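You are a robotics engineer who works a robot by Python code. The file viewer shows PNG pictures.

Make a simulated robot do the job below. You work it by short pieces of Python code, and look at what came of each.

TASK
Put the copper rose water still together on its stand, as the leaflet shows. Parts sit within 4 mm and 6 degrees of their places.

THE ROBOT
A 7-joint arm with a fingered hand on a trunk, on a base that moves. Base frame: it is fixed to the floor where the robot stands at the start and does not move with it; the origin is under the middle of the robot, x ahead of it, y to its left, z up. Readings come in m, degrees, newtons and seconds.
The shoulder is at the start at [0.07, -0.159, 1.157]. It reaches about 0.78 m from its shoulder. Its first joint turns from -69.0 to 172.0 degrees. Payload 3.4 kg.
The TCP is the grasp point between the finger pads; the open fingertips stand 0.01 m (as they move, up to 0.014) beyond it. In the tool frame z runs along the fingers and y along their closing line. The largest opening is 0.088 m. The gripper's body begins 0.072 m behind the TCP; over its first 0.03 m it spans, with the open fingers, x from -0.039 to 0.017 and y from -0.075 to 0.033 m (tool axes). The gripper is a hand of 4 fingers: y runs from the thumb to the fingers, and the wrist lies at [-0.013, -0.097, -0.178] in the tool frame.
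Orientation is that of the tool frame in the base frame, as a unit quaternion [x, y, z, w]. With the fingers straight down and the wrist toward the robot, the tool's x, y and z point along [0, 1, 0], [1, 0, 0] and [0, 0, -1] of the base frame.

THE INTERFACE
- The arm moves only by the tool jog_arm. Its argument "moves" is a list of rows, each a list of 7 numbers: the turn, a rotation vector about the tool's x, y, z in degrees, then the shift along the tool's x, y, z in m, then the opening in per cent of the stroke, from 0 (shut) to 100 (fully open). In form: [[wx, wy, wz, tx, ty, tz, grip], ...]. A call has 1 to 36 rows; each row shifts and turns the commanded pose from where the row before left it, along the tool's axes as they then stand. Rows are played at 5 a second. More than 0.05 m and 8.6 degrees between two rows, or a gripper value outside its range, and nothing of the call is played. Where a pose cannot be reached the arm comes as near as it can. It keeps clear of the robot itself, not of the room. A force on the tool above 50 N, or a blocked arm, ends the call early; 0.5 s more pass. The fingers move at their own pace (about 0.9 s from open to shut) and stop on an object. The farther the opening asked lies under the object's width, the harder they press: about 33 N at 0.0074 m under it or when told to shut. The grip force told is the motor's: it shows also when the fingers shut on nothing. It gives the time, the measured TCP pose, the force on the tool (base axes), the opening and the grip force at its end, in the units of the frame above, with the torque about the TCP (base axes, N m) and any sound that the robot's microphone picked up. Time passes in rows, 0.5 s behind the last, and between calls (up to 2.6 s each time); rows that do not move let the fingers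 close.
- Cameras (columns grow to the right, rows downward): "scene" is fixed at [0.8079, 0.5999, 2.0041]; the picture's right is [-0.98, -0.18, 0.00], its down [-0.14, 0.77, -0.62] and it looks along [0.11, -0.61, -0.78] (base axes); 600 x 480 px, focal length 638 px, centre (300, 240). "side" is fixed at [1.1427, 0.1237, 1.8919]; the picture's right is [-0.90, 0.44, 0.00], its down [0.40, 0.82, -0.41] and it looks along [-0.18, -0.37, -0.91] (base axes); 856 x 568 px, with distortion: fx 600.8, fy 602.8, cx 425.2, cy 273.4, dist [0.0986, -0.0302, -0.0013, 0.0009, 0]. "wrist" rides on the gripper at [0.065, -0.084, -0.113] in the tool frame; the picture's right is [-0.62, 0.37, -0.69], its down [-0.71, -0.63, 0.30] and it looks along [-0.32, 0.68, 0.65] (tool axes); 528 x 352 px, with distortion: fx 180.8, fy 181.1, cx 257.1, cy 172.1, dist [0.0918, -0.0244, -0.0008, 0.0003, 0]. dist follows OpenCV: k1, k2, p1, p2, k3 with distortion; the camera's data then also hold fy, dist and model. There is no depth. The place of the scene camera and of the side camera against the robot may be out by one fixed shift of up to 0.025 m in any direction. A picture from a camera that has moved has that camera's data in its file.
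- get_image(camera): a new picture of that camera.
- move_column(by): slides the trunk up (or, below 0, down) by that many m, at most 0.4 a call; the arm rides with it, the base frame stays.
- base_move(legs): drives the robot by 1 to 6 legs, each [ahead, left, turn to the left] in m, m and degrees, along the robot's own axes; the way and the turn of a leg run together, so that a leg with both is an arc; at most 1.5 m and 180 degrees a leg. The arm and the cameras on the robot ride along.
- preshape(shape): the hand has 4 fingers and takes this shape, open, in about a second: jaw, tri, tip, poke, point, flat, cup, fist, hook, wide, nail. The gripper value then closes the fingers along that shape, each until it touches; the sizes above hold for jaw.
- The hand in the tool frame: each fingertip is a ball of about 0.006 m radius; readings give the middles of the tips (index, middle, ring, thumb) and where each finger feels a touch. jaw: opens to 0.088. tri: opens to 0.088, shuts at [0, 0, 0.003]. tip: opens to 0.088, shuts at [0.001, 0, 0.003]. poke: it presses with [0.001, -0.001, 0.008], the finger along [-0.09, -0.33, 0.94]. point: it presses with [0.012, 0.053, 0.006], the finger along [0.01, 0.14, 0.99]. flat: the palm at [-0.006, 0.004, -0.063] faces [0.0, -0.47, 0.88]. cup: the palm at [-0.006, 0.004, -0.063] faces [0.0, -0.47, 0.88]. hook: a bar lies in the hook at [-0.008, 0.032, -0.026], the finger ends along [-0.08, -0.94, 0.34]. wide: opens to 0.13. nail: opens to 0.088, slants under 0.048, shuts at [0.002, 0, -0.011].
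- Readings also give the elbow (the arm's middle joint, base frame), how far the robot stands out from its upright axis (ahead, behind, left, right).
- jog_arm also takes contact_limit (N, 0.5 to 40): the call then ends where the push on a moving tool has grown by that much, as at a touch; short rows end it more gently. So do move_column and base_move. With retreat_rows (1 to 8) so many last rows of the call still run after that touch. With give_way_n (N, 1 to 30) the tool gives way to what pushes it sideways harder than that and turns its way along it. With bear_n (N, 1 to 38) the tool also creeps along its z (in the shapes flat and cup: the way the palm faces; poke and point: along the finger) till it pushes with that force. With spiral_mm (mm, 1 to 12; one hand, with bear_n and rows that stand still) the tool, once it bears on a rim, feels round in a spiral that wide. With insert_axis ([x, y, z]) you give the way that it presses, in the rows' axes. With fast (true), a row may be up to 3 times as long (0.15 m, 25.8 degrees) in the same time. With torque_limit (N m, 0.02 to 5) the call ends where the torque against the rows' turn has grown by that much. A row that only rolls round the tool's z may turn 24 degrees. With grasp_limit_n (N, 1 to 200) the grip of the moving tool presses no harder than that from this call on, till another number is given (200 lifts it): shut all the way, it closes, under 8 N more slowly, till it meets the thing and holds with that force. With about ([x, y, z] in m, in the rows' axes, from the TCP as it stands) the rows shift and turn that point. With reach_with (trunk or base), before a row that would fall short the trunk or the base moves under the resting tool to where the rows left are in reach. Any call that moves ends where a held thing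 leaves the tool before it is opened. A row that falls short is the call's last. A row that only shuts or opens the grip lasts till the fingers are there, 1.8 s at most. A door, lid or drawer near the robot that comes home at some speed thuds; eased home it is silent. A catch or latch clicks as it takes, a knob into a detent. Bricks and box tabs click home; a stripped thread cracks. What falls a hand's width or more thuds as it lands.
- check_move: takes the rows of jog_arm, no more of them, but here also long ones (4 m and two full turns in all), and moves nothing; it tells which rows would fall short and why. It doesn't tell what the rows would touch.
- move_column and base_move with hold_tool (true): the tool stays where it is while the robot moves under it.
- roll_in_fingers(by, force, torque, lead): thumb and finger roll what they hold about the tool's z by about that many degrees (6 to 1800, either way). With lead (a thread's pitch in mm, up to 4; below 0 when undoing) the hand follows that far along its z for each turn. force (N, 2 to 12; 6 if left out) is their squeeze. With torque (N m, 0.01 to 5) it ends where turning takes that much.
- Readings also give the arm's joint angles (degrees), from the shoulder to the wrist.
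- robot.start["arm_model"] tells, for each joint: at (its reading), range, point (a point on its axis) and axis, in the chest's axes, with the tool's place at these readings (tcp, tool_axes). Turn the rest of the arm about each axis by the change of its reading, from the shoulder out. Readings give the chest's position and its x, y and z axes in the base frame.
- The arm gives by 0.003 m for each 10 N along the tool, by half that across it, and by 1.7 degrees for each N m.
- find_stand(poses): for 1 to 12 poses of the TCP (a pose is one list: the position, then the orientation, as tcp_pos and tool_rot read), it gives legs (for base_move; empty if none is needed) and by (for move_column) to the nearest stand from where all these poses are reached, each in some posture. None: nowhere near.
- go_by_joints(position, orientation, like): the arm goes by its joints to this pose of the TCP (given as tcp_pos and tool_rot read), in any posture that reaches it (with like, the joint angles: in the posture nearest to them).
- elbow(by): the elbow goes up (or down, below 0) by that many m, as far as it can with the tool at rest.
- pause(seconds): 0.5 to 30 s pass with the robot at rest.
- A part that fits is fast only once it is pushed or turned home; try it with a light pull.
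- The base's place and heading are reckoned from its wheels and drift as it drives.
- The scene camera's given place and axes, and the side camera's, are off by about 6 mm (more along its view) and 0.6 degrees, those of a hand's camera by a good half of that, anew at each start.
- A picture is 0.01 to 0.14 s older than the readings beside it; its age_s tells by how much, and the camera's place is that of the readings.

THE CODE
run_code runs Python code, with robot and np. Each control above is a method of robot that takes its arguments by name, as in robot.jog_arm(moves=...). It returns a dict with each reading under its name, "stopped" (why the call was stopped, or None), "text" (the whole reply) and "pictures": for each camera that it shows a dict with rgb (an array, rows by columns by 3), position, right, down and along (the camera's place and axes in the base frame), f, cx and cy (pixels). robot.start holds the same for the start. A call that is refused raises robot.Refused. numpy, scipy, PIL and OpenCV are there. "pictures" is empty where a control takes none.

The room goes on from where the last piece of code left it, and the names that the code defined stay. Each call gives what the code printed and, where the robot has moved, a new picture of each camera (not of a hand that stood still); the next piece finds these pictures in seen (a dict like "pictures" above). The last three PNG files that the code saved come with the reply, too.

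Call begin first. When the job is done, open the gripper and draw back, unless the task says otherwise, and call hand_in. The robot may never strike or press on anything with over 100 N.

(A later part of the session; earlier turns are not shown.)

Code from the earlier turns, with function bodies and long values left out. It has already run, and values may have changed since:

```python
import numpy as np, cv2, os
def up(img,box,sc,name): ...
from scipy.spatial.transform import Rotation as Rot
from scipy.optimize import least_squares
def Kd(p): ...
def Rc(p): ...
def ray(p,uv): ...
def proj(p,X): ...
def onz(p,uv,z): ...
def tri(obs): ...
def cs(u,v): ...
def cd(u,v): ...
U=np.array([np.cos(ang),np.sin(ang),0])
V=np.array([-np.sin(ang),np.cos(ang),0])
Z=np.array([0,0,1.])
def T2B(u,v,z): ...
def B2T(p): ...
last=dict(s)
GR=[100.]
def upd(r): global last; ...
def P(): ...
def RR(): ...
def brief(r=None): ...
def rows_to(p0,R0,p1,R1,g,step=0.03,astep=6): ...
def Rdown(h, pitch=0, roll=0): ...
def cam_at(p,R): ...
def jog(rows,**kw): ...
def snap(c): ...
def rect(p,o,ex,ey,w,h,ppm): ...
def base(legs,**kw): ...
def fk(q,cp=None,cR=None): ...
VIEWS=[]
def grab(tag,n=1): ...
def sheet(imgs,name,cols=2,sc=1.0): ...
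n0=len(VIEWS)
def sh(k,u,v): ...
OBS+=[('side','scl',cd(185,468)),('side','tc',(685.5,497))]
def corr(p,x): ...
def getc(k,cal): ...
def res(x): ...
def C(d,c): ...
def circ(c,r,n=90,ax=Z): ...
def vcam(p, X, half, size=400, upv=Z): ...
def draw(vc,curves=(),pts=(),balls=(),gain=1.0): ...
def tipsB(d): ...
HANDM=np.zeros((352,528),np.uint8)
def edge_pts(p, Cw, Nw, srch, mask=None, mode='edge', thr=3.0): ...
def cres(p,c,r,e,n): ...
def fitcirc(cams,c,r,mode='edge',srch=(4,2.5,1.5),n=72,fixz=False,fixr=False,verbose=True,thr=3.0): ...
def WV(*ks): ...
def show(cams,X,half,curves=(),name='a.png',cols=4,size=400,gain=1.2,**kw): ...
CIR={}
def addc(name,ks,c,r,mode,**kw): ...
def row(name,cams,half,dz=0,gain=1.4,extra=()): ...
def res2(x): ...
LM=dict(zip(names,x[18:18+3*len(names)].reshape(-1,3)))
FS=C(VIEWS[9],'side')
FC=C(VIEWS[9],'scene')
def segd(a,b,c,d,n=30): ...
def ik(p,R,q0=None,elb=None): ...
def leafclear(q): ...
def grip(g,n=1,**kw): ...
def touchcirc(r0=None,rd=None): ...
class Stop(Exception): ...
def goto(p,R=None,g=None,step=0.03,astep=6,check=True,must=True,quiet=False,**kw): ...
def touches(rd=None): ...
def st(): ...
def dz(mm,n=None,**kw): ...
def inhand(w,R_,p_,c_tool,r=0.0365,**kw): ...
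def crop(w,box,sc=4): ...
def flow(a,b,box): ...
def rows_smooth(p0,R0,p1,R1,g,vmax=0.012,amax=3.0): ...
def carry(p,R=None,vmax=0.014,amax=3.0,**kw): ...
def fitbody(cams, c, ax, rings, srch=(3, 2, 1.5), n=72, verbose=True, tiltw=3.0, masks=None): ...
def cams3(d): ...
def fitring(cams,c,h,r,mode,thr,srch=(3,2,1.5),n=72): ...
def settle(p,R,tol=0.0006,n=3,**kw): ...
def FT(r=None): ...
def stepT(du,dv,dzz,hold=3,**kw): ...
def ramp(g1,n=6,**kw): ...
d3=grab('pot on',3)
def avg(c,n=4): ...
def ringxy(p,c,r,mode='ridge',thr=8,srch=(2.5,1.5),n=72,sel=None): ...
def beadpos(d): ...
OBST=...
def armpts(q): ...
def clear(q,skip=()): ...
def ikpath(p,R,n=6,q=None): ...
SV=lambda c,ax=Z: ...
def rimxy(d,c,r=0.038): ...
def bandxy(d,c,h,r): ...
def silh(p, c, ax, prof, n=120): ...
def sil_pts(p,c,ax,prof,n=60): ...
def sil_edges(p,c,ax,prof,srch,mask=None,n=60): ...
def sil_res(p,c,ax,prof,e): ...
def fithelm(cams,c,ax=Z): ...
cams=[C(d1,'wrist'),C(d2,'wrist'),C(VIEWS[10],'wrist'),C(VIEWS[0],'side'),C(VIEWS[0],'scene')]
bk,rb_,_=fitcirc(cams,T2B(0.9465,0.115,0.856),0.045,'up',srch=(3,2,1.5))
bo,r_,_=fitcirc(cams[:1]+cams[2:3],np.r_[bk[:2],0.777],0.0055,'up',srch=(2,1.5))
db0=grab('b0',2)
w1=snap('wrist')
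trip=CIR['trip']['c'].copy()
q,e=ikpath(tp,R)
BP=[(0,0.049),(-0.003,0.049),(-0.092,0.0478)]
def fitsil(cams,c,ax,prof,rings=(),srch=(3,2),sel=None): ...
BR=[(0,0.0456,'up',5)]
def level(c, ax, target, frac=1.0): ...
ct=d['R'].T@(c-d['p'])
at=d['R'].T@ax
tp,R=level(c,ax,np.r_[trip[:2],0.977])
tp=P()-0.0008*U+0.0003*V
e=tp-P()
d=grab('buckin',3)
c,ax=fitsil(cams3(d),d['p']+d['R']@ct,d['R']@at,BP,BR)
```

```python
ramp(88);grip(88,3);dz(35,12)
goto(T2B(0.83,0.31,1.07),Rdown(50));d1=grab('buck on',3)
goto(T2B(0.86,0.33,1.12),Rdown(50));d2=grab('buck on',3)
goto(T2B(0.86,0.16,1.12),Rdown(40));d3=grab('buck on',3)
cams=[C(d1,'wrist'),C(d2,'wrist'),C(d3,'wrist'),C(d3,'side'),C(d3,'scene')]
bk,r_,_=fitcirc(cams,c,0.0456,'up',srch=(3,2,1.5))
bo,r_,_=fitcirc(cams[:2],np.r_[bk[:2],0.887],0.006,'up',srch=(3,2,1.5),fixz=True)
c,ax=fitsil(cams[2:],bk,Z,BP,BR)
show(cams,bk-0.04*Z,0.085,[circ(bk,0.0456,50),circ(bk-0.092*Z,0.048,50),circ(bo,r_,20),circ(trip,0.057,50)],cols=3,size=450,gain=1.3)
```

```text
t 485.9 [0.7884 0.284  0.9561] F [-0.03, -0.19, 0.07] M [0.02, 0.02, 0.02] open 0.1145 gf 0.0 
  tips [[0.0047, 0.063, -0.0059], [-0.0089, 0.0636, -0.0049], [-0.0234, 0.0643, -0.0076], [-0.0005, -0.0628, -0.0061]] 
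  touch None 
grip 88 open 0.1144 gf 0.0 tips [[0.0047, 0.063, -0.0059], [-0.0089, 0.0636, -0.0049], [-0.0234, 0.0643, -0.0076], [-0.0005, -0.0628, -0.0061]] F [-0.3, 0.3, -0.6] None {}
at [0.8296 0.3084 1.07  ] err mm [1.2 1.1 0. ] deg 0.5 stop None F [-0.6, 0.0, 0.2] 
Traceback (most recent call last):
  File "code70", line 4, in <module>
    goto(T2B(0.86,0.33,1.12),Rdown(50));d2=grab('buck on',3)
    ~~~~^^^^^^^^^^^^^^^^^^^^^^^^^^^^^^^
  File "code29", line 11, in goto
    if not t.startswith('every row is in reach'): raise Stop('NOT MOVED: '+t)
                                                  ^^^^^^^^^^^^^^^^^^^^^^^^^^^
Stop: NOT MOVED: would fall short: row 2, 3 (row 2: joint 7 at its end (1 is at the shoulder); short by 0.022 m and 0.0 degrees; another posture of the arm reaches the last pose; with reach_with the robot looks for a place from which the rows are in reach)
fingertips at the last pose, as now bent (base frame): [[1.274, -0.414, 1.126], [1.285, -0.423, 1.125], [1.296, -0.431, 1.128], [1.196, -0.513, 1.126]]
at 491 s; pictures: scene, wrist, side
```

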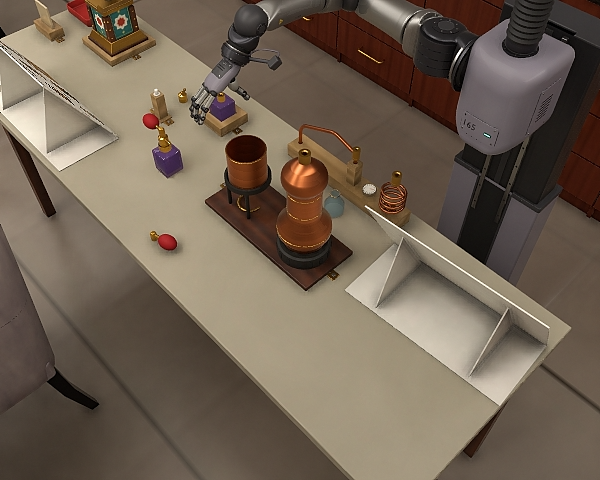

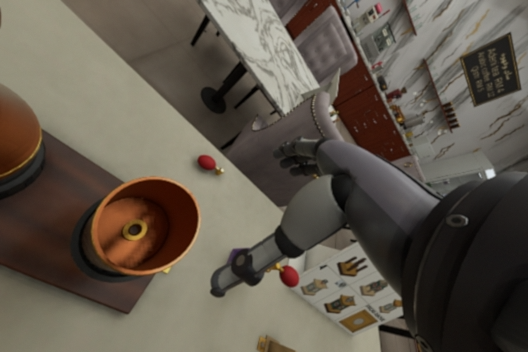

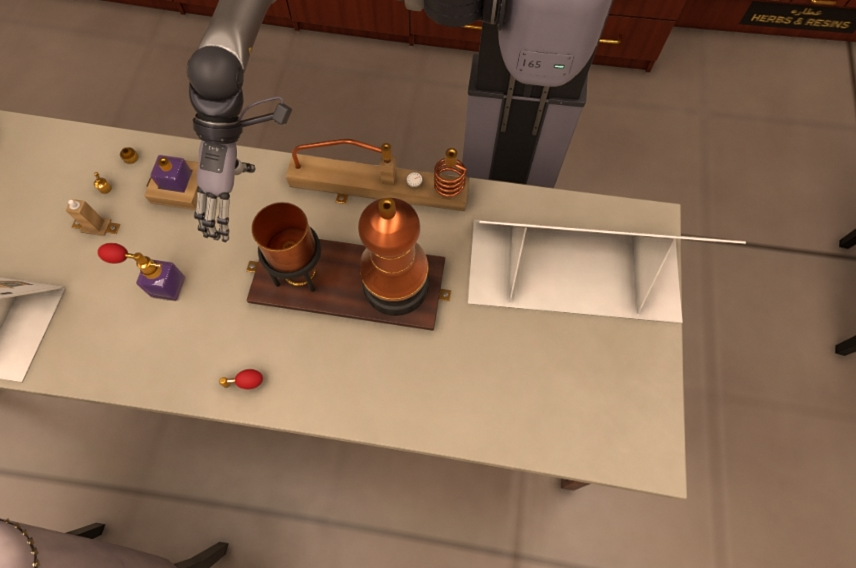

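```python
cams=cams3(d1)
bk,r_,_=fitcirc(cams,c,0.0456,'up',srch=(3,2,1.5))
for p in cams: fitcirc([p],bk,0.0456,'up',srch=(2,1.5),fixz=True)
bo,r_,_=fitcirc(cams[:1],np.r_[bk[:2],0.887],0.006,'up',srch=(3,2,1.5),fixz=True)
c,ax=fitsil(cams,bk,Z,BP,BR)
show(cams,bk-0.05*Z,0.085,[circ(bk,0.0456,50),circ(bk-0.092*Z,0.048,50),circ(bo,r_,20),circ(trip,0.057,50)],cols=3,size=500,gain=1.4)
print(last['text'])
```

```text
T [0.7928 0.2845 0.9683] r 0.0451 med|res| 0.30 [69, 52, 66]
T [0.7926 0.2844 0.9683] r 0.0449 med|res| 0.09 [69]
T [0.7923 0.2822 0.9683] r 0.0468 med|res| 0.26 [71]
T [0.7926 0.2836 0.9683] r 0.0465 med|res| 0.19 [71]
T [0.7925 0.2844 0.887 ] r 0.0072 med|res| 0.09 [72]
top [0.7931 0.2845 0.9682] bottom [0.7927 0.2833 0.8762] tilt [0.2 0.7] 0.55
t: 491.3
tcp_pos: [1.1996, -0.4652, 1.0702]
tool_rot: [0.339, 0.941, -0.001, -0.003]
force: [-0.1, 0.1, -0.1]
mean force: [0.13, -0.15, -0.03]
ft_torque: [0.01, 0.0, -0.01]
opening: 0.1145
grasp_force: 0.1
shape: wide
fingertips: [[0.0047, 0.063, -0.0059], [-0.0089, 0.0636, -0.0049], [-0.0234, 0.0643, -0.0076], [-0.0005, -0.0628, -0.0061]]
joint angles: [93.4, 101.4, 94.5, 103.5, 85.9, 61.3, -171.2]
elbow: [0.9696, -0.7759, 1.2116]
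trunk travel left (down, up): [-0.83, 0.01]
robot x, y, heading: [0.5812, -0.5675, 56.0]
stands out: [0.504, 0.259, 0.249, 0.513]
chest position: [0.5831, -0.5662, 1.2077]
chest axes: [[0.5609, 0.8279, 0.0001], [-0.8279, 0.5609, 0.0019], [0.0016, -0.0012, 1.0]]
at 491 s; pictures: a.png
```

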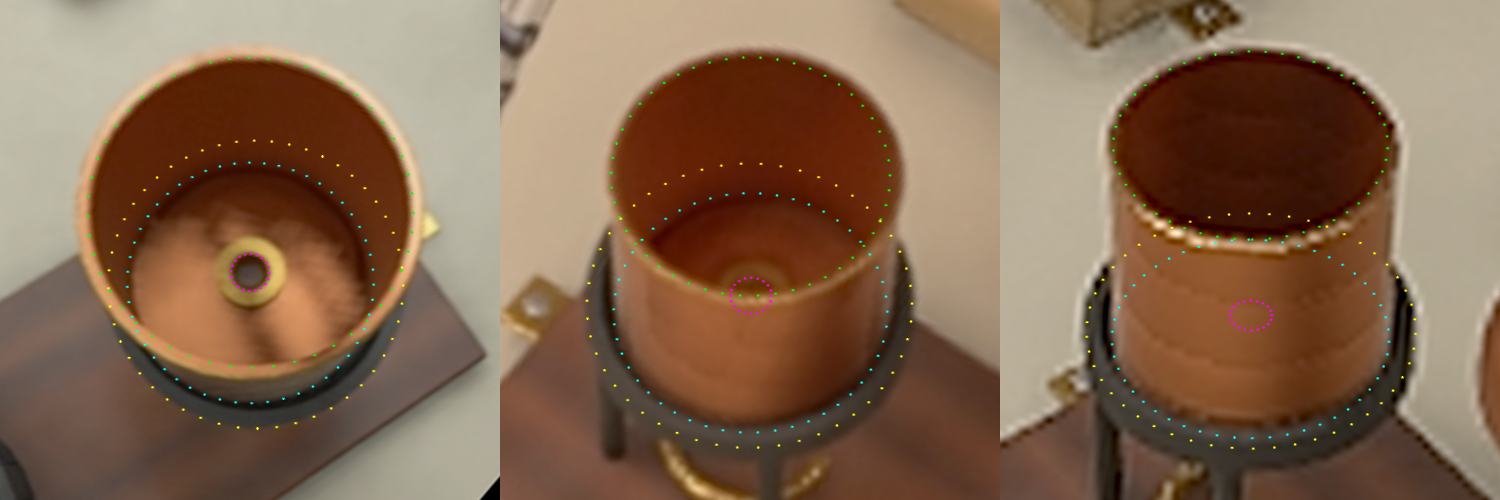

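```python
bk=T2B(0.7927,0.2842,0.968);hs=T2B(0.5947,0.2847,1.095)
OBST['bucket']=[bk[:2],0.05,0.97]
goto(T2B(0.82,0.26,1.12),Rdown(38));upd(robot.preshape(shape='tri'));GR[0]=100;grip(50,2)
dA=grab('prebase',3)
r=base([[-0.165,-0.08,0]]);brief()
dB=grab('postbase',3)
```

```text
at [0.8199 0.2602 1.1205] err mm [-0.  -0.2 -0.5] deg 0.6 stop None F [0.8, 0.5, -0.8] 
grip 50 open 0.0437 gf 0.0 tips [[0.0067, 0.0283, 0.0034], [-0.0076, 0.0281, 0.0034], [-0.0211, -0.0068, -0.046], [0.0, -0.0283, 0.0033]] F [0.0, -0.2, -0.3] None {}
base [0.5581, -0.7477, 56.0] T [ 0.4673 -0.2909  0.    ] stop None [0.434, 0.25, 0.264, 0.498]
stop: None | pos [1.14, -0.6831, 1.1206] T [0.9063 0.0966 1.1206] q [0.44, 0.898, 0.0, 0.001] F [0.5, -0.3, 0.8] M [0.01, 0.01, -0.03] open 0.0439 gf 0.1 
   J [97.2, 108.7, 101.8, 115.6, 80.2, 74.2, -154.6] elb [0.9195, -0.9843, 1.2077] {'trunk travel left (down, up)': [-0.831, 0.009]}
at 498 s; pictures: scene, wrist, side
```

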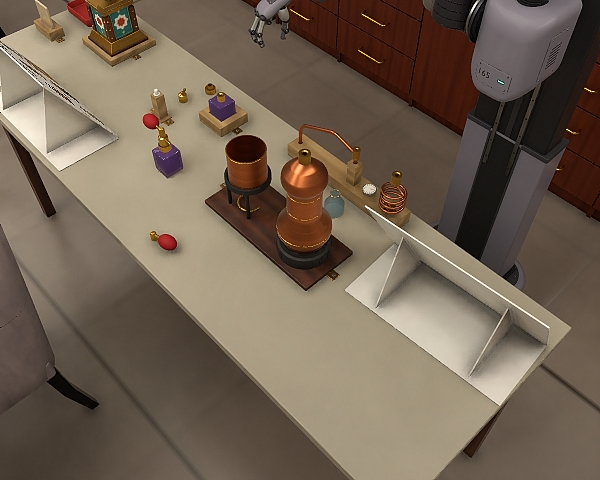

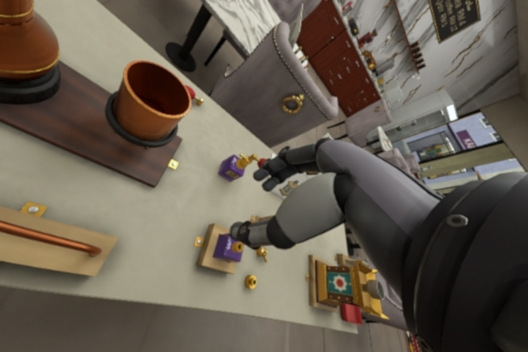

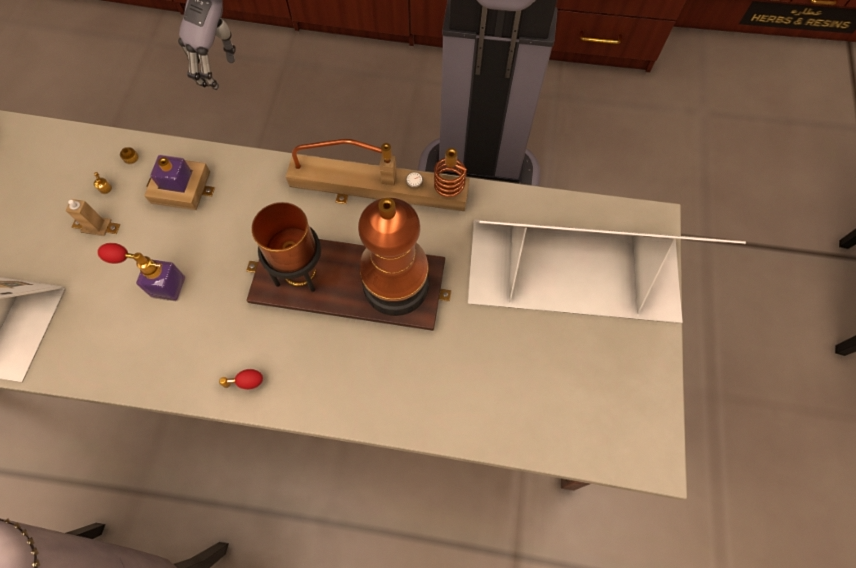

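```python
goto(T2B(0.88,0.0,1.12),Rdown(35));q=np.array(last['joint angles']);print(q)
pt=T2B(0.82,0.03,1.10);Rt=Rdown(45)
for like in([140,40,-20,125,-90,-10,60],[150,20,-45,125,100,-45,-115],[q[0],q[1],q[2],q[3],q[4]-180,-q[5],q[6]+180]):
    qq,e=ik(pt,Rt,like);print(qq.round(),e,B2T(fk(qq)[2][3]))
    print([B2T(fk(q+(qq-q)*t)[0]).round(2).tolist() for t in np.linspace(0,1,6)])
```

```text
at [ 0.8814 -0.      1.1192] err mm [-1.1  0.8  0.8] deg 0.1 stop None F [-0.2, -0.1, -0.2] 
[ 102.   128.6  104.   133.3   85.    78.7 -154.8]
[ 170.   -5.  -57.  139. -102.   36.   72.] 0.011073944446327033 [ 0.6231 -0.1535  1.4822]
[[0.88, 0.0, 1.12], [0.8, 0.15, 1.09], [0.67, 0.23, 1.09], [0.58, 0.2, 1.06], [0.65, 0.13, 1.02], [0.82, 0.03, 1.1]]
[ 163.   -9.  -60.  139.   84.  -44. -110.] 0.004702441367632204 [ 0.6016 -0.1211  1.4716]
[[0.88, 0.0, 1.12], [0.68, 0.11, 1.06], [0.54, 0.08, 0.99], [0.56, 0.02, 0.93], [0.69, 0.02, 0.95], [0.82, 0.03, 1.1]]
[101. 123. 100. 139. -97. -74.  28.] 0.0008297398990109173 [ 0.8762 -0.3407  1.1884]
[[0.88, 0.0, 1.12], [0.92, 0.09, 1.23], [0.85, 0.12, 1.33], [0.73, 0.1, 1.3], [0.72, 0.07, 1.18], [0.82, 0.03, 1.1]]
at 499 s; pictures: scene, wrist, side
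```

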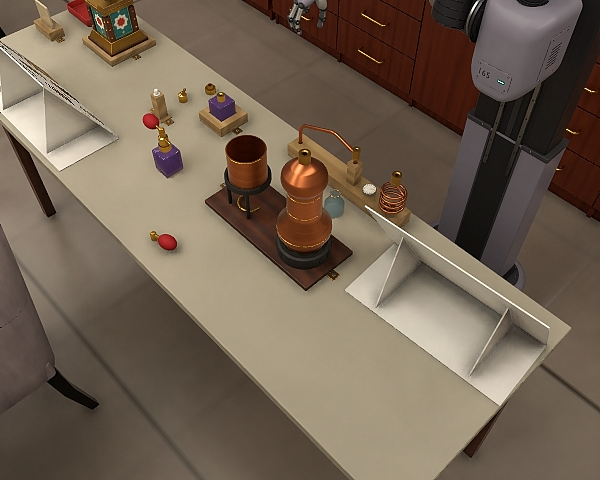

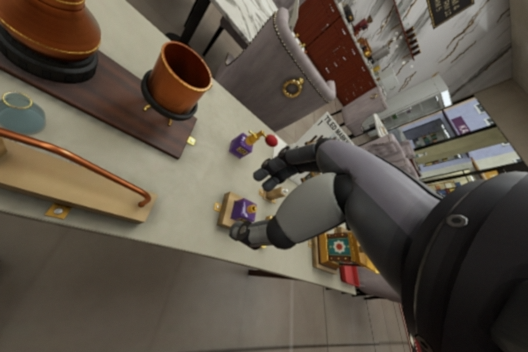

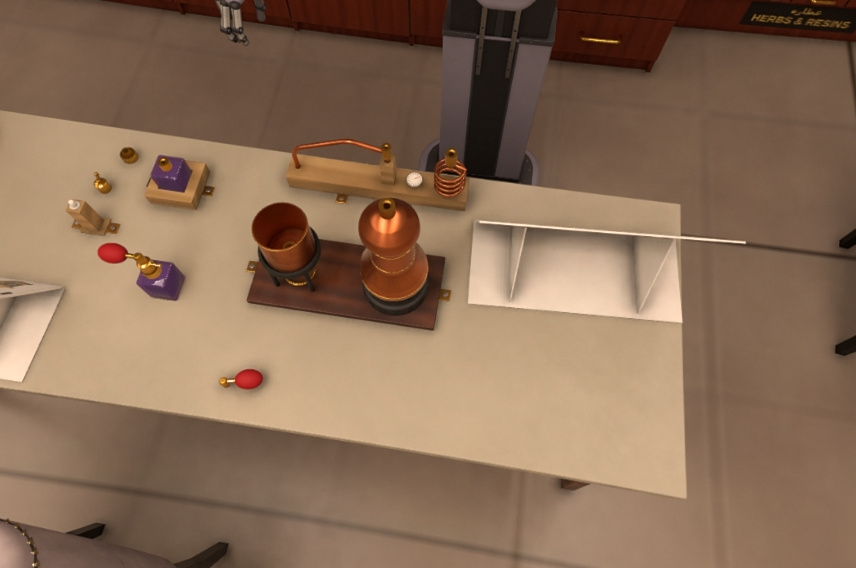

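```python
like=[q[0],q[1],q[2],q[3],q[4]-180,-q[5],q[6]+180]
r=upd(robot.go_by_joints(position=P().tolist(),orientation=Rot.from_matrix(RR()).as_quat().tolist(),like=[float(x) for x in like]));brief()
n0=len(VIEWS)
for h,pt_,t in [(50,0,(0.84,0.10,1.05)),(55,0,(0.70,0.08,1.0)),(55,10,(0.62,0.07,1.0))]:
    goto(T2B(*t),Rdown(h,pt_));grab('rack',3);print(last['joint angles'],B2T(last['elbow']),clear(last['joint angles']))
sheet([v['wrist']['rgb'] for v in VIEWS[n0:]],'a.png',2,1.5)
```

```text
Traceback (most recent call last):
  File "code74", line 3, in <module>
    r=upd(robot.go_by_joints(position=P().tolist(),orientation=Rot.from_matrix(RR()).as_quat().tolist(),like=[float(x) for x in like]));brief()
          ~~~~~~~~~~~~~~~~~~^^^^^^^^^^^^^^^^^^^^^^^^^^^^^^^^^^^^^^^^^^^^^^^^^^^^^^^^^^^^^^^^^^^^^^^^^^^^^^^^^^^^^^^^^^^^^^^^^^^^^^^^^^
Refused: it found no way there; nothing moved
at 499 s; pictures: scene, wrist, side
```

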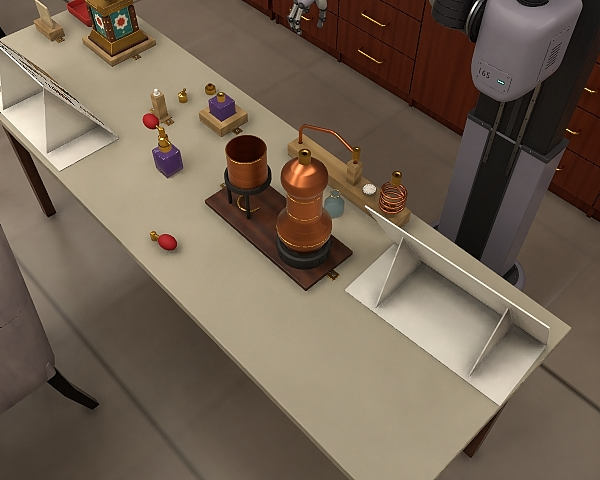

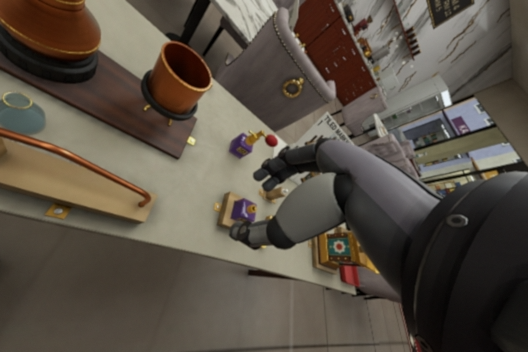

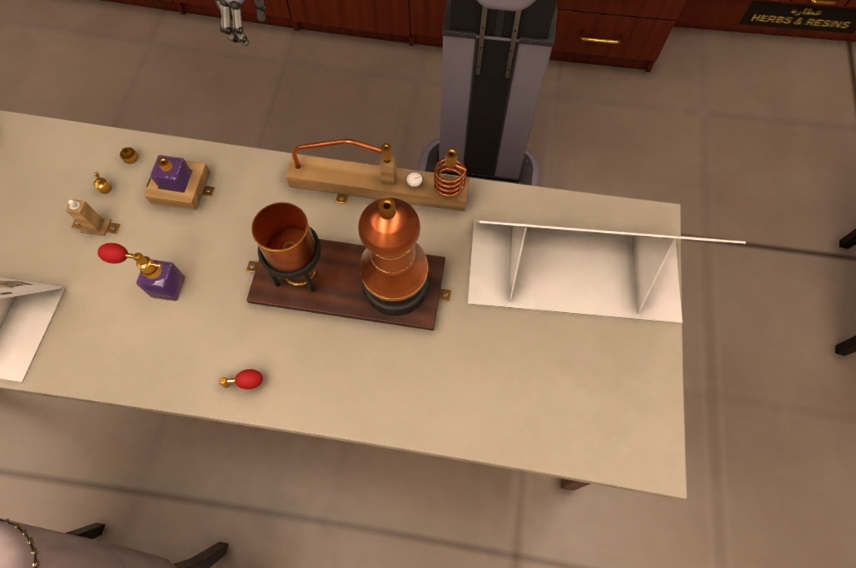

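```python
goto(T2B(0.90,0.06,1.06),Rdown(25))
r=upd(robot.elbow(by=0.2));brief();print(B2T(last['elbow']))
```

```text
at [0.9    0.0592 1.0614] err mm [ 0.4  0.7 -1.4] deg 0.1 stop None F [0.2, 0.5, -0.7] 
stop: None | pos [1.1138, -0.7097, 1.0605] T [0.9001 0.0597 1.0605] q [0.54, 0.842, 0.002, 0.0] F [0.8, -0.3, -0.3] M [0.03, 0.01, 0.01] open 0.0439 gf 0.1 
   J [22.3, 141.1, 131.7, 127.6, 85.9, 25.0, -123.1] elb [0.8542, -0.9352, 1.3976] {'trunk travel left (down, up)': [-0.823, 0.017]}
[ 0.8174 -0.274   1.3976]
at 503 s; pictures: scene, wrist, side
```

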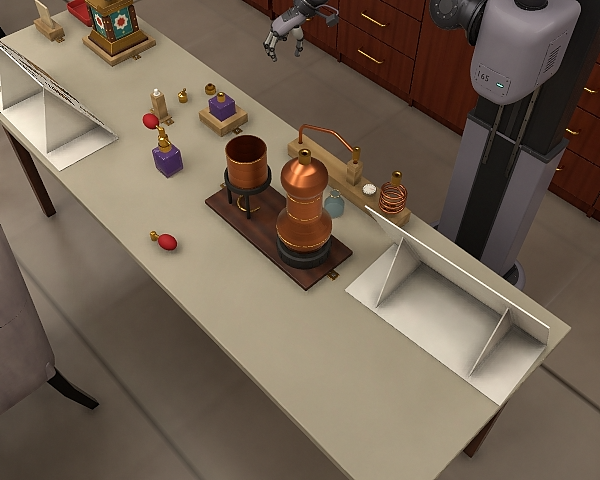

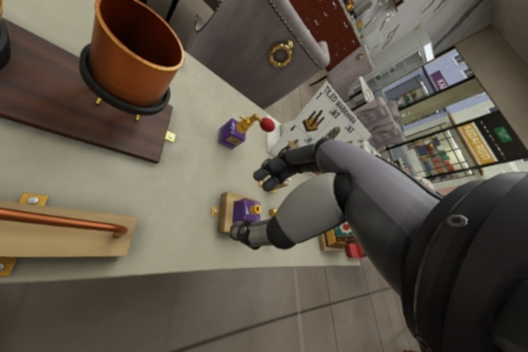

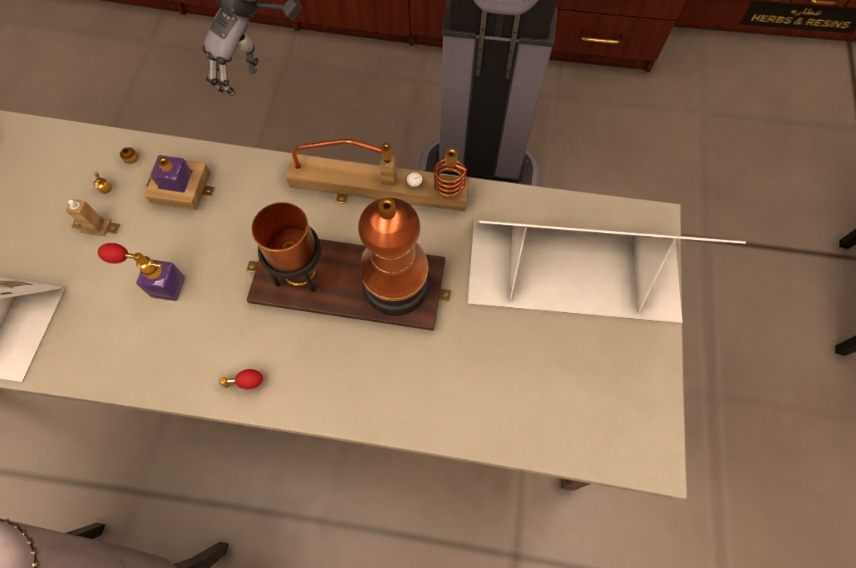

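```python
r=upd(robot.elbow(by=-0.17));brief();q=np.array(last['joint angles'])
def preview(q,qq,n=7):
    o=[]
    for t in np.linspace(0,1,n):
        x=q+(qq-q)*t;o.append((B2T(fk(x)[0]).round(2).tolist(),min(clear(x).values())))
    print(o)
pt=T2B(0.86,0.14,1.08);Rt=Rdown(35)
for like in([150,70,20,120,80,45,-125],[150,60,0,120,-100,-30,60]):
    qq=least_squares(lambda x:np.r_[(fk(x)[0]-pt)*1000,np.degrees(Rot.from_matrix(fk(x)[1].T@Rt).as_rotvec())*5,(x[0]-like[0])*0.3,(x-like)*0.01],like).x
    print(qq.round(),B2T(fk(qq)[2][3]));preview(q,qq)
```

```text
stop: None | pos [1.1136, -0.7096, 1.0605] T [0.8999 0.0597 1.0605] q [0.54, 0.842, 0.002, 0.0] F [0.9, 0.6, -0.4] M [0.02, 0.03, -0.02] open 0.0439 gf 0.0 
   J [80.0, 119.2, 104.3, 127.7, 71.3, 64.0, -133.8] elb [0.8784, -1.0144, 1.2255] {'trunk travel left (down, up)': [-0.823, 0.017]}
[ 150.  104.   49.  118.   65.   82. -144.] [ 0.9    -0.2221  1.1514]
[([0.9, 0.06, 1.06], (230, 'bucket')), ([0.89, 0.07, 1.05], (218, 'bucket')), ([0.89, 0.08, 1.05], (204, 'bucket')), ([0.88, 0.1, 1.05], (191, 'bucket')), ([0.87, 0.11, 1.06], (181, 'bucket')), ([0.86, 0.13, 1.07], (177, 'bucket')), ([0.86, 0.14, 1.08], (179, 'bucket'))]
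[150.  -2. -49. 118.  86. -32. -89.] [ 0.6327 -0.0642  1.4364]
[([0.9, 0.06, 1.06], (230, 'bucket')), ([0.74, 0.13, 0.98], (104, 'bucket')), ([0.6, 0.13, 0.93], (79, 'stack')), ([0.56, 0.09, 0.89], (93, 'pot')), ([0.62, 0.07, 0.86], (105, 'pot')), ([0.74, 0.11, 0.91], (91, 'bucket')), ([0.86, 0.14, 1.08], (179, 'bucket'))]
at 505 s; pictures: scene, wrist, side
```

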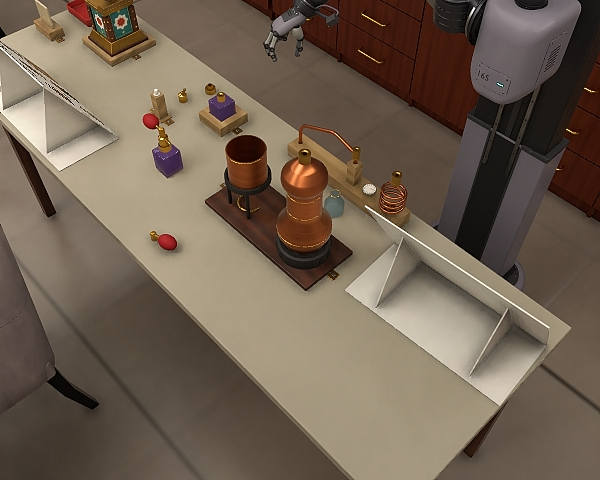

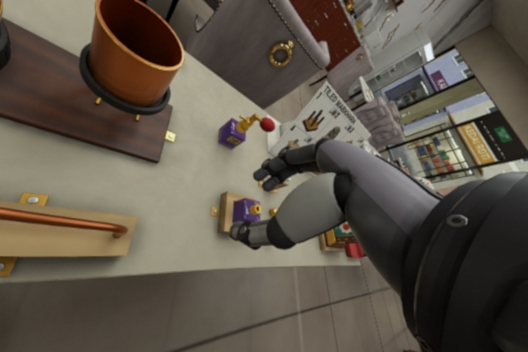

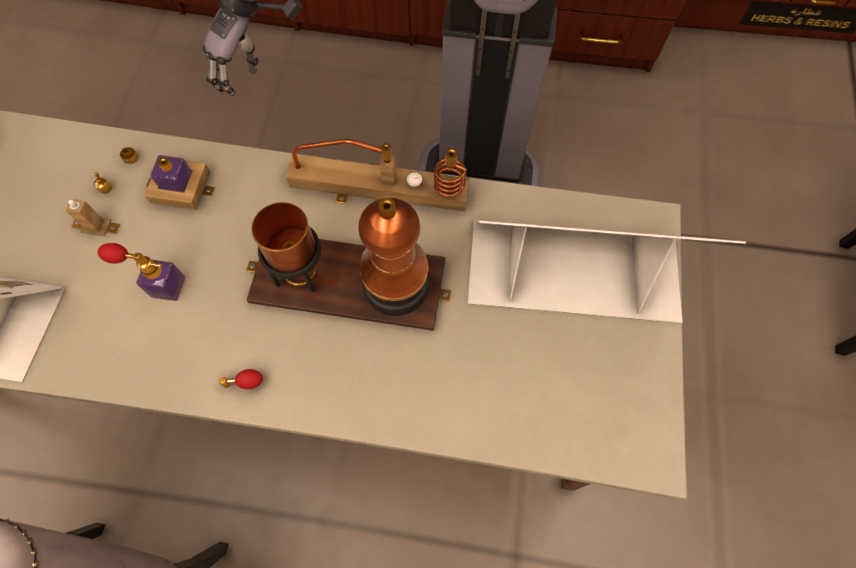

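```python
r=upd(robot.go_by_joints(position=pt.tolist(),orientation=Rot.from_matrix(Rt).as_quat().tolist(),like=[150.,104,49,118,65,82,-144]));brief()
goto(T2B(0.80,0.16,1.06),Rdown(40));print(last['joint angles'],clear(last['joint angles']))
r=upd(robot.elbow(by=0.2));brief();print(B2T(last['elbow']))
```

```text
stop: None | pos [1.1275, -0.6209, 1.0797] T [0.8603 0.1403 1.0797] q [0.46, 0.888, 0.001, -0.001] F [0.7, 0.6, 0.2] M [0.01, 0.03, -0.02] open 0.0439 gf 0.1 
   J [88.6, 99.8, 105.0, 117.4, 73.3, 73.0, -139.9] elb [0.9495, -0.9532, 1.1954] {'trunk travel left (down, up)': [-0.823, 0.017]}
at [0.8008 0.1614 1.0592] err mm [-1.5 -0.7  0.8] deg 0.2 stop None F [-0.7, 0.0, -1.0] 
[86.4, 93.4, 102.2, 121.8, 68.0, 71.1, -132.3] {'upper': (420, 'stack'), 'fore': (261, 'stack'), 'hand': (144, 'bucket'), 'cam': (184, 'stack')}
stop: None | pos [1.0909, -0.5694, 1.0591] T [0.8007 0.1614 1.0591] q [0.424, 0.906, 0.0, -0.001] F [-0.5, -0.3, -0.8] M [0.0, -0.01, -0.02] open 0.0439 gf 0.0 
   J [84.2, 93.8, 101.1, 122.2, 66.1, 68.5, -131.1] elb [0.9649, -0.9276, 1.2142] {'trunk travel left (down, up)': [-0.817, 0.023]}
[ 0.9036 -0.2041  1.2142]
at 510 s; pictures: scene, wrist, side
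```

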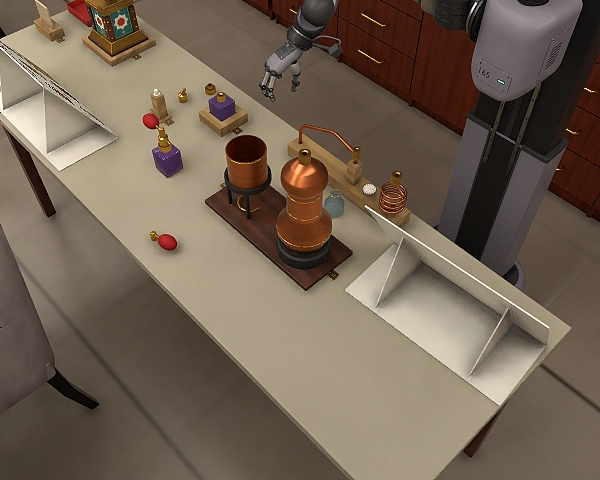

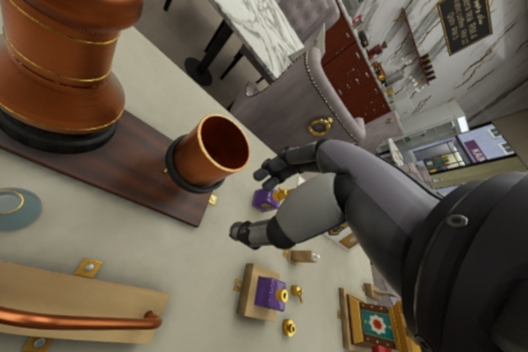

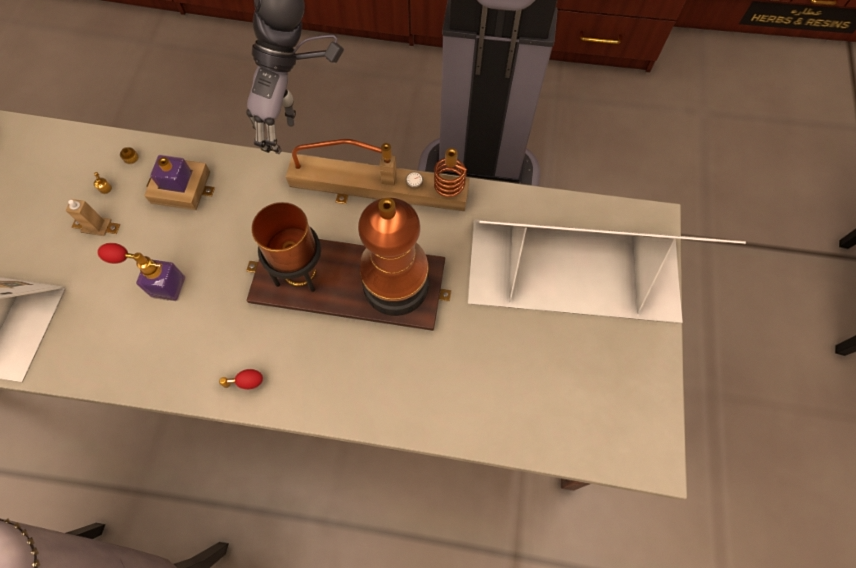

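```python
n0=len(VIEWS)
for h,pt_,t in [(50,0,(0.74,0.10,1.0)),(55,0,(0.64,0.09,0.99)),(60,0,(0.56,0.08,1.0))]:
    goto(T2B(*t),Rdown(h,pt_));grab('rack',3);print(last['joint angles'],B2T(last['elbow']),clear(last['joint angles']))
sheet([v['wrist']['rgb'] for v in VIEWS[n0:]],'a.png',2,1.5)
```

```text
at [0.7397 0.0989 1.0008] err mm [ 0.8  0.7 -0.8] deg 0.4 stop None F [-1.0, -0.1, 0.0] 
[79.3, 101.4, 92.3, 139.7, 55.1, 58.8, -125.2] [ 0.9037 -0.2388  1.2148] {'upper': (425, 'stack'), 'fore': (254, 'stack'), 'hand': (146, 'bucket'), 'cam': (208, 'stack')}
Traceback (most recent call last):
  File "code78", line 4, in <module>
    goto(T2B(*t),Rdown(h,pt_));grab('rack',3);print(last['joint angles'],B2T(last['elbow']),clear(last['joint angles']))
    ~~~~^^^^^^^^^^^^^^^^^^^^^^
  File "code29", line 11, in goto
    if not t.startswith('every row is in reach'): raise Stop('NOT MOVED: '+t)
                                                  ^^^^^^^^^^^^^^^^^^^^^^^^^^^
Stop: NOT MOVED: would fall short: row 3, 4 (row 3: joint 4 at its end (1 is at the shoulder); short by 0.026 m and 1.0 degrees; the last pose is in reach with the trunk moved by -0.15 m; with reach_with the robot looks for a place from which the rows are in reach)
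fingertips at the last pose, as now bent (base frame): [[0.928, -0.509, 0.987], [0.939, -0.517, 0.987], [0.931, -0.552, 1.037], [0.901, -0.559, 0.987]]
at 512 s; pictures: scene, wrist, side
```

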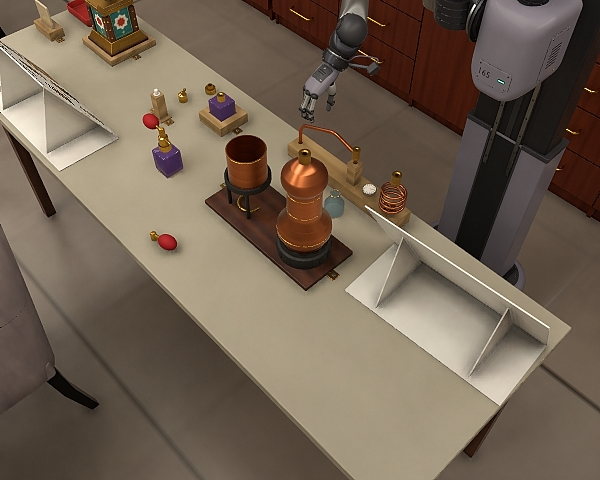

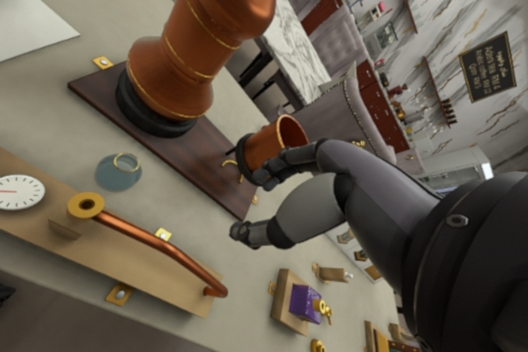

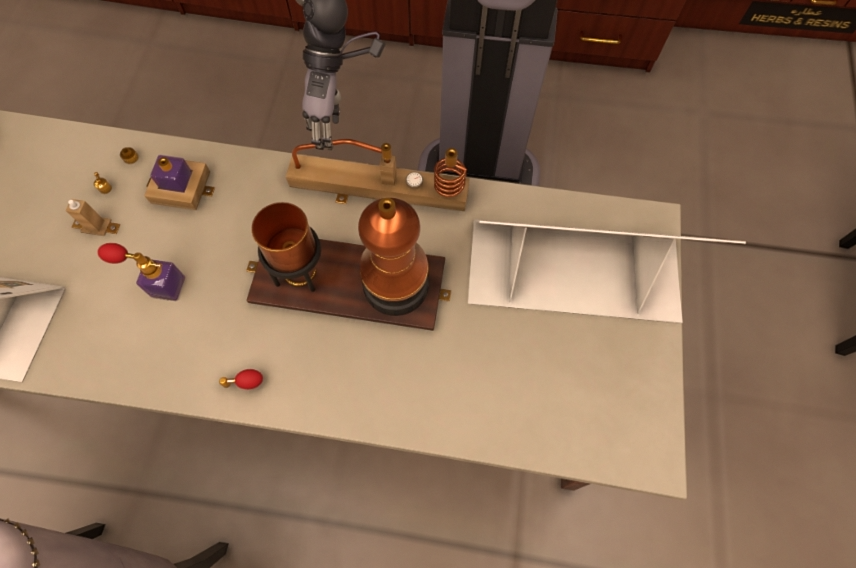

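```python
r=base([[-0.085,-0.035,0]]);brief()
n0=len(VIEWS)
for h,pt_,t in [(50,0,(0.74,0.10,1.0)),(55,0,(0.64,0.09,0.99)),(60,0,(0.56,0.08,1.0)),(55,0,(0.60,0.02,0.98))]:
    try: goto(T2B(*t),Rdown(h,pt_))
    except Stop as e: print(e);break
    grab('rack',3);print(last['joint angles'],B2T(last['elbow']),clear(last['joint angles']))
sheet([v['wrist']['rgb'] for v in VIEWS[n0:]],'a.png',2,1.5)
```

```text
base [0.5367, -0.8373, 55.8] T [ 0.5014 -0.3765  0.    ] stop None [0.439, 0.244, 0.257, 0.506]
stop: None | pos [0.9858, -0.6773, 1.0017] T [0.7768 0.0127 1.0017] q [0.343, 0.939, 0.0, 0.003] F [0.4, -1.7, -0.3] M [-0.02, 0.0, 0.01] open 0.0439 gf 0.0 
   J [79.3, 101.5, 92.3, 139.8, 55.1, 58.8, -125.2] elb [0.9256, -1.0456, 1.2168] {'trunk travel left (down, up)': [-0.833, 0.007]}
at [0.7379 0.1022 0.9985] err mm [ 0.4 -3.   1.5] deg 0.2 stop None F [0.2, -0.9, 0.3] 
[82.0, 79.9, 92.0, 124.1, 54.4, 63.9, -121.1] [ 0.9334 -0.2208  1.2018] {'upper': (476, 'bucket'), 'fore': (251, 'stack'), 'hand': (143, 'bucket'), 'cam': (205, 'stack')}
at [0.6424 0.0876 0.9914] err mm [-0.6  3.3 -1.4] deg 0.3 stop None F [-0.3, 0.9, -0.5] 
[80.9, 66.5, 91.5, 129.1, 48.4, 71.9, -110.0] [ 0.9043 -0.1648  1.1881] {'upper': (414, 'bucket'), 'fore': (231, 'stack'), 'hand': (128, 'stack'), 'cam': (208, 'stack')}
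at [0.5603 0.0814 0.9972] err mm [-1.  -1.   2.8] deg 0.3 stop None F [-0.3, 0.3, -0.4] 
[82.9, 51.8, 91.2, 128.2, 48.2, 78.9, -103.8] [ 0.8597 -0.1017  1.1841] {'upper': (355, 'bucket'), 'fore': (233, 'stack'), 'hand': (128, 'stack'), 'cam': (210, 'stack')}
at [0.5995 0.0208 0.9819] err mm [-0.  -0.9 -1.9] deg 0.5 stop None F [-0.3, -0.4, 0.5] 
[77.9, 63.1, 89.6, 142.8, 40.7, 82.6, -96.0] [ 0.8948 -0.15    1.1767] {'upper': (396, 'bucket'), 'fore': (285, 'stack'), 'hand': (188, 'stack'), 'cam': (265, 'stack')}
at 520 s; pictures: scene, wrist, side, a.png
```

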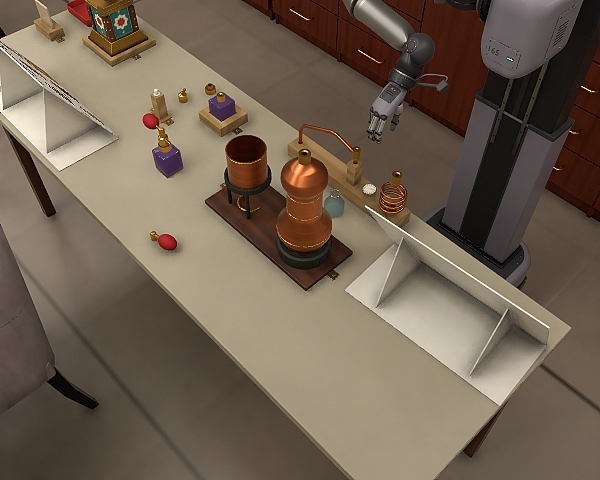

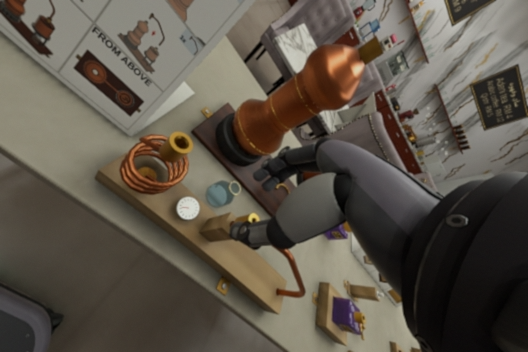

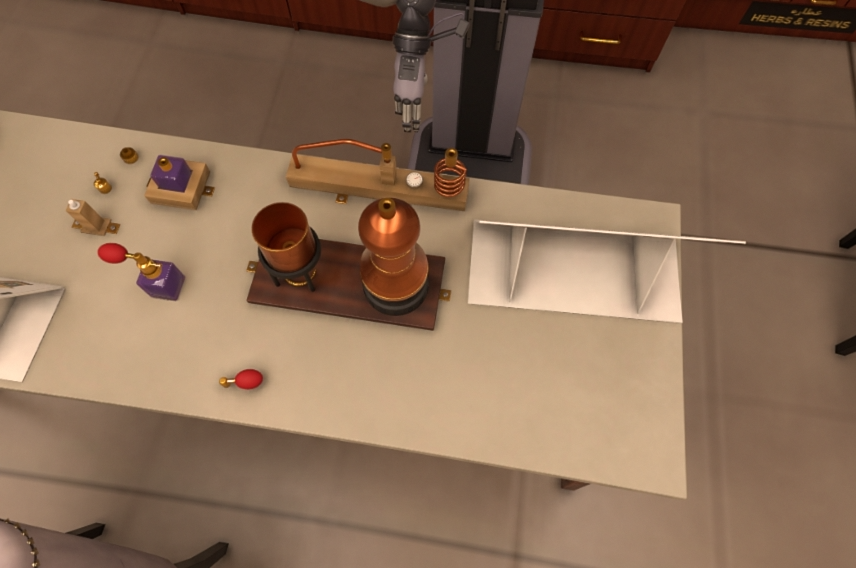

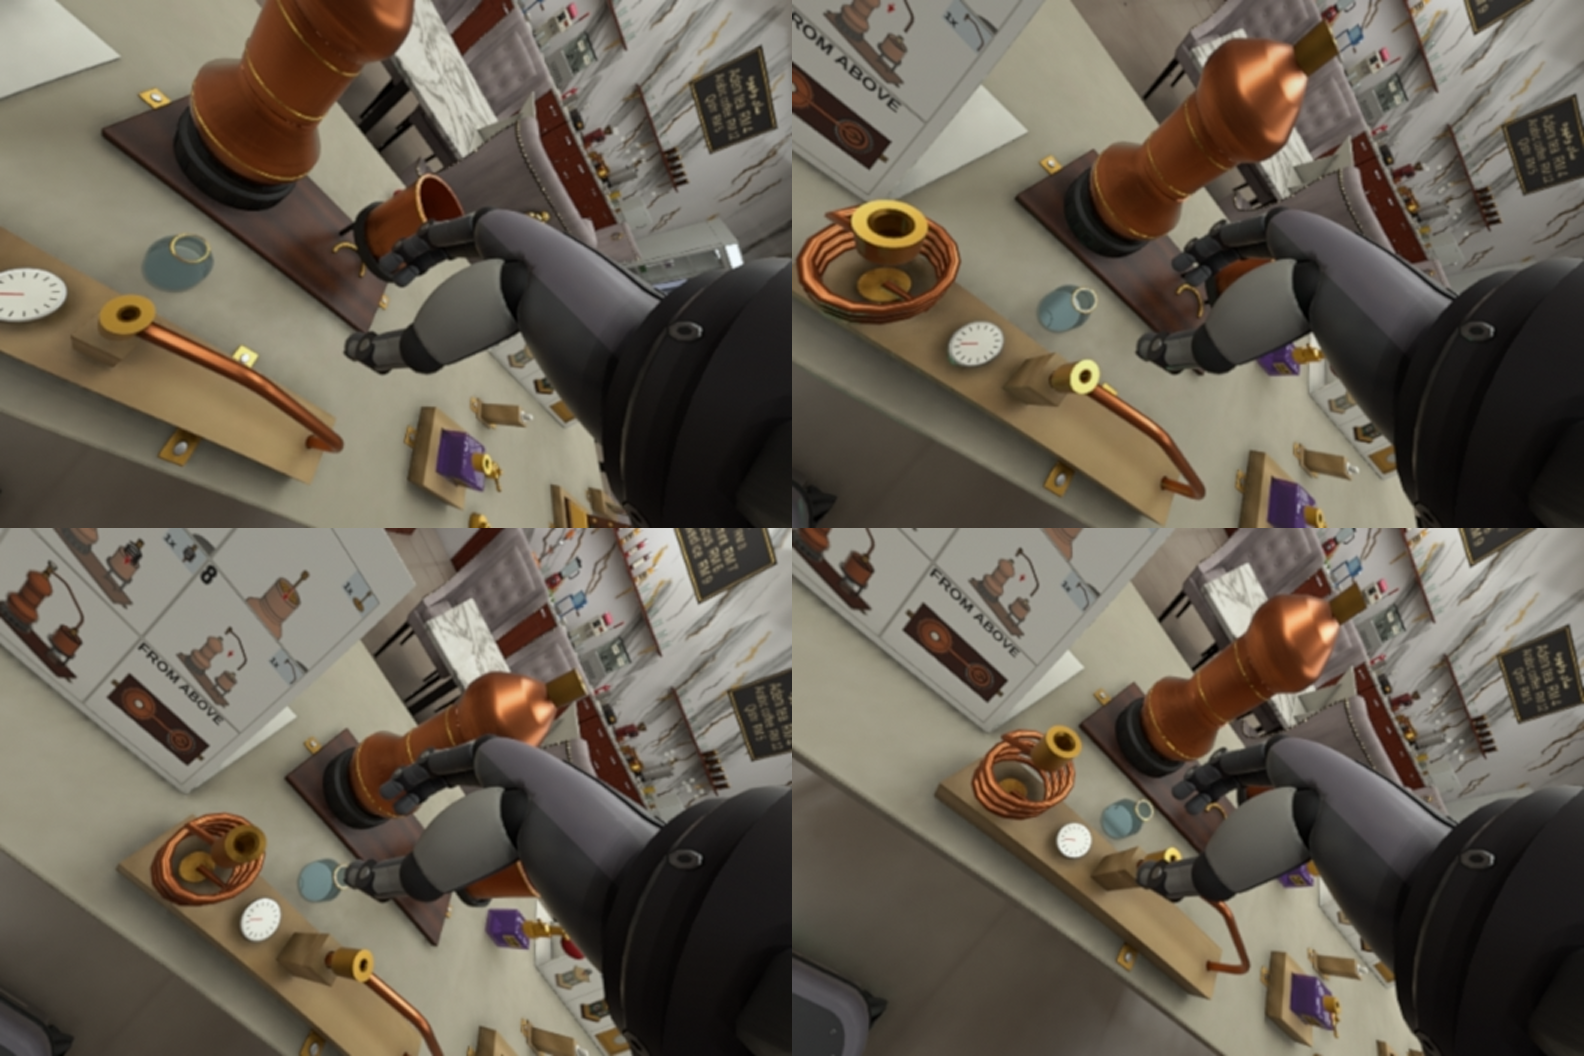

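```python
raw2={0:dict(scr=(154,97),c3=(103,133),scrack=(245,357),pipe=(128,314),scr2=(180,447)),
1:dict(scr=(1050,164),c3=(1017,198),coil=(889,221),therm=(976,343),pipe=(1085,376),scr2=(1061,478)),
2:dict(scr=(313,744),c3=(286,775),coil=(245,843),therm=(261,919),pipe=(361,964),c4=(437,943)),
3:dict(scr=(1102,696),c3=(1081,720),coil=(1064,742),therm=(1074,840),scr2=(1128,957))}
OB2=[(n0+k,n,sh(k,*uv)) for k,dd in raw2.items() for n,uv in dd.items()]
new=['coil','therm','pipe','scr2'];PIV=T2B(0.65,0.15,0)
def Dm(x): 
    Q=Rot.from_euler('z',x[3]).as_matrix();return Q,PIV+x[:3]-Q@PIV
def movecam(p,Q,t):
    c=dict(p);c.update(position=Q@np.array(p['position'])+t,right=Q@p['right'],down=Q@p['down'],along=Q@p['along']);return c
def f(x):
    Q,t=Dm(x);X=dict(LM);X.update(zip(new,x[4:].reshape(-1,3)))
    r=[proj(movecam(C(VIEWS[k],'wrist'),Q,t),X[n])[0]-uv for k,n,uv in OB2]
    r+=[proj(FS if k=='side' else FC,X[n])[0]-uv for k,n,uv in OBS if k in('side','scene') and n in new]
    return np.r_[np.ravel(r),x[2]/0.001*0.5]
so=least_squares(f,np.r_[0,0,0,0,LM['coil'],LM['therm'],LM['pipe'],T2B(0.75,0.015,0.766)],loss='soft_l1',f_scale=.6,x_scale=.001)
print('drift',so.x[0:3]@np.array([U,V,Z]).T*1000,np.degrees(so.x[3]),np.sqrt((so.fun**2).mean()))
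for n,X in zip(new,so.x[4:].reshape(-1,3)): print(n,B2T(X))
print(so.fun[:-1].reshape(-1,2).round(1).tolist())
```

```text
drift [-3.4394 -0.1241  0.0007] -0.364698679167959 0.9072039046291764
coil [0.5175 0.0525 0.9262]
therm [0.593  0.0533 0.8149]
pipe [0.6487 0.0532 0.9146]
scr2 [0.7486 0.0123 0.7669]
[[0.1, 0.2], [-2.1, -2.7], [-0.4, 0.2], [-0.6, 0.4], [-0.1, -0.2], [0.6, 0.1], [0.0, -1.6], [0.1, 0.9], [0.6, 0.4], [0.3, 0.3], [0.3, 0.2], [0.0, -0.5], [1.1, -0.0], [1.7, -1.4], [0.7, -1.2], [2.1, -1.1], [-1.1, 0.0], [-0.5, 0.4], [-0.5, 2.7], [-1.2, 0.0], [-0.9, 0.7], [-0.2, 0.0], [0.9, 0.3], [0.7, -0.4], [1.2, 0.0], [0.6, -0.7], [0.2, 0.4], [-0.3, 0.8]]
at 520 s; pictures: none, as the robot has not moved
```

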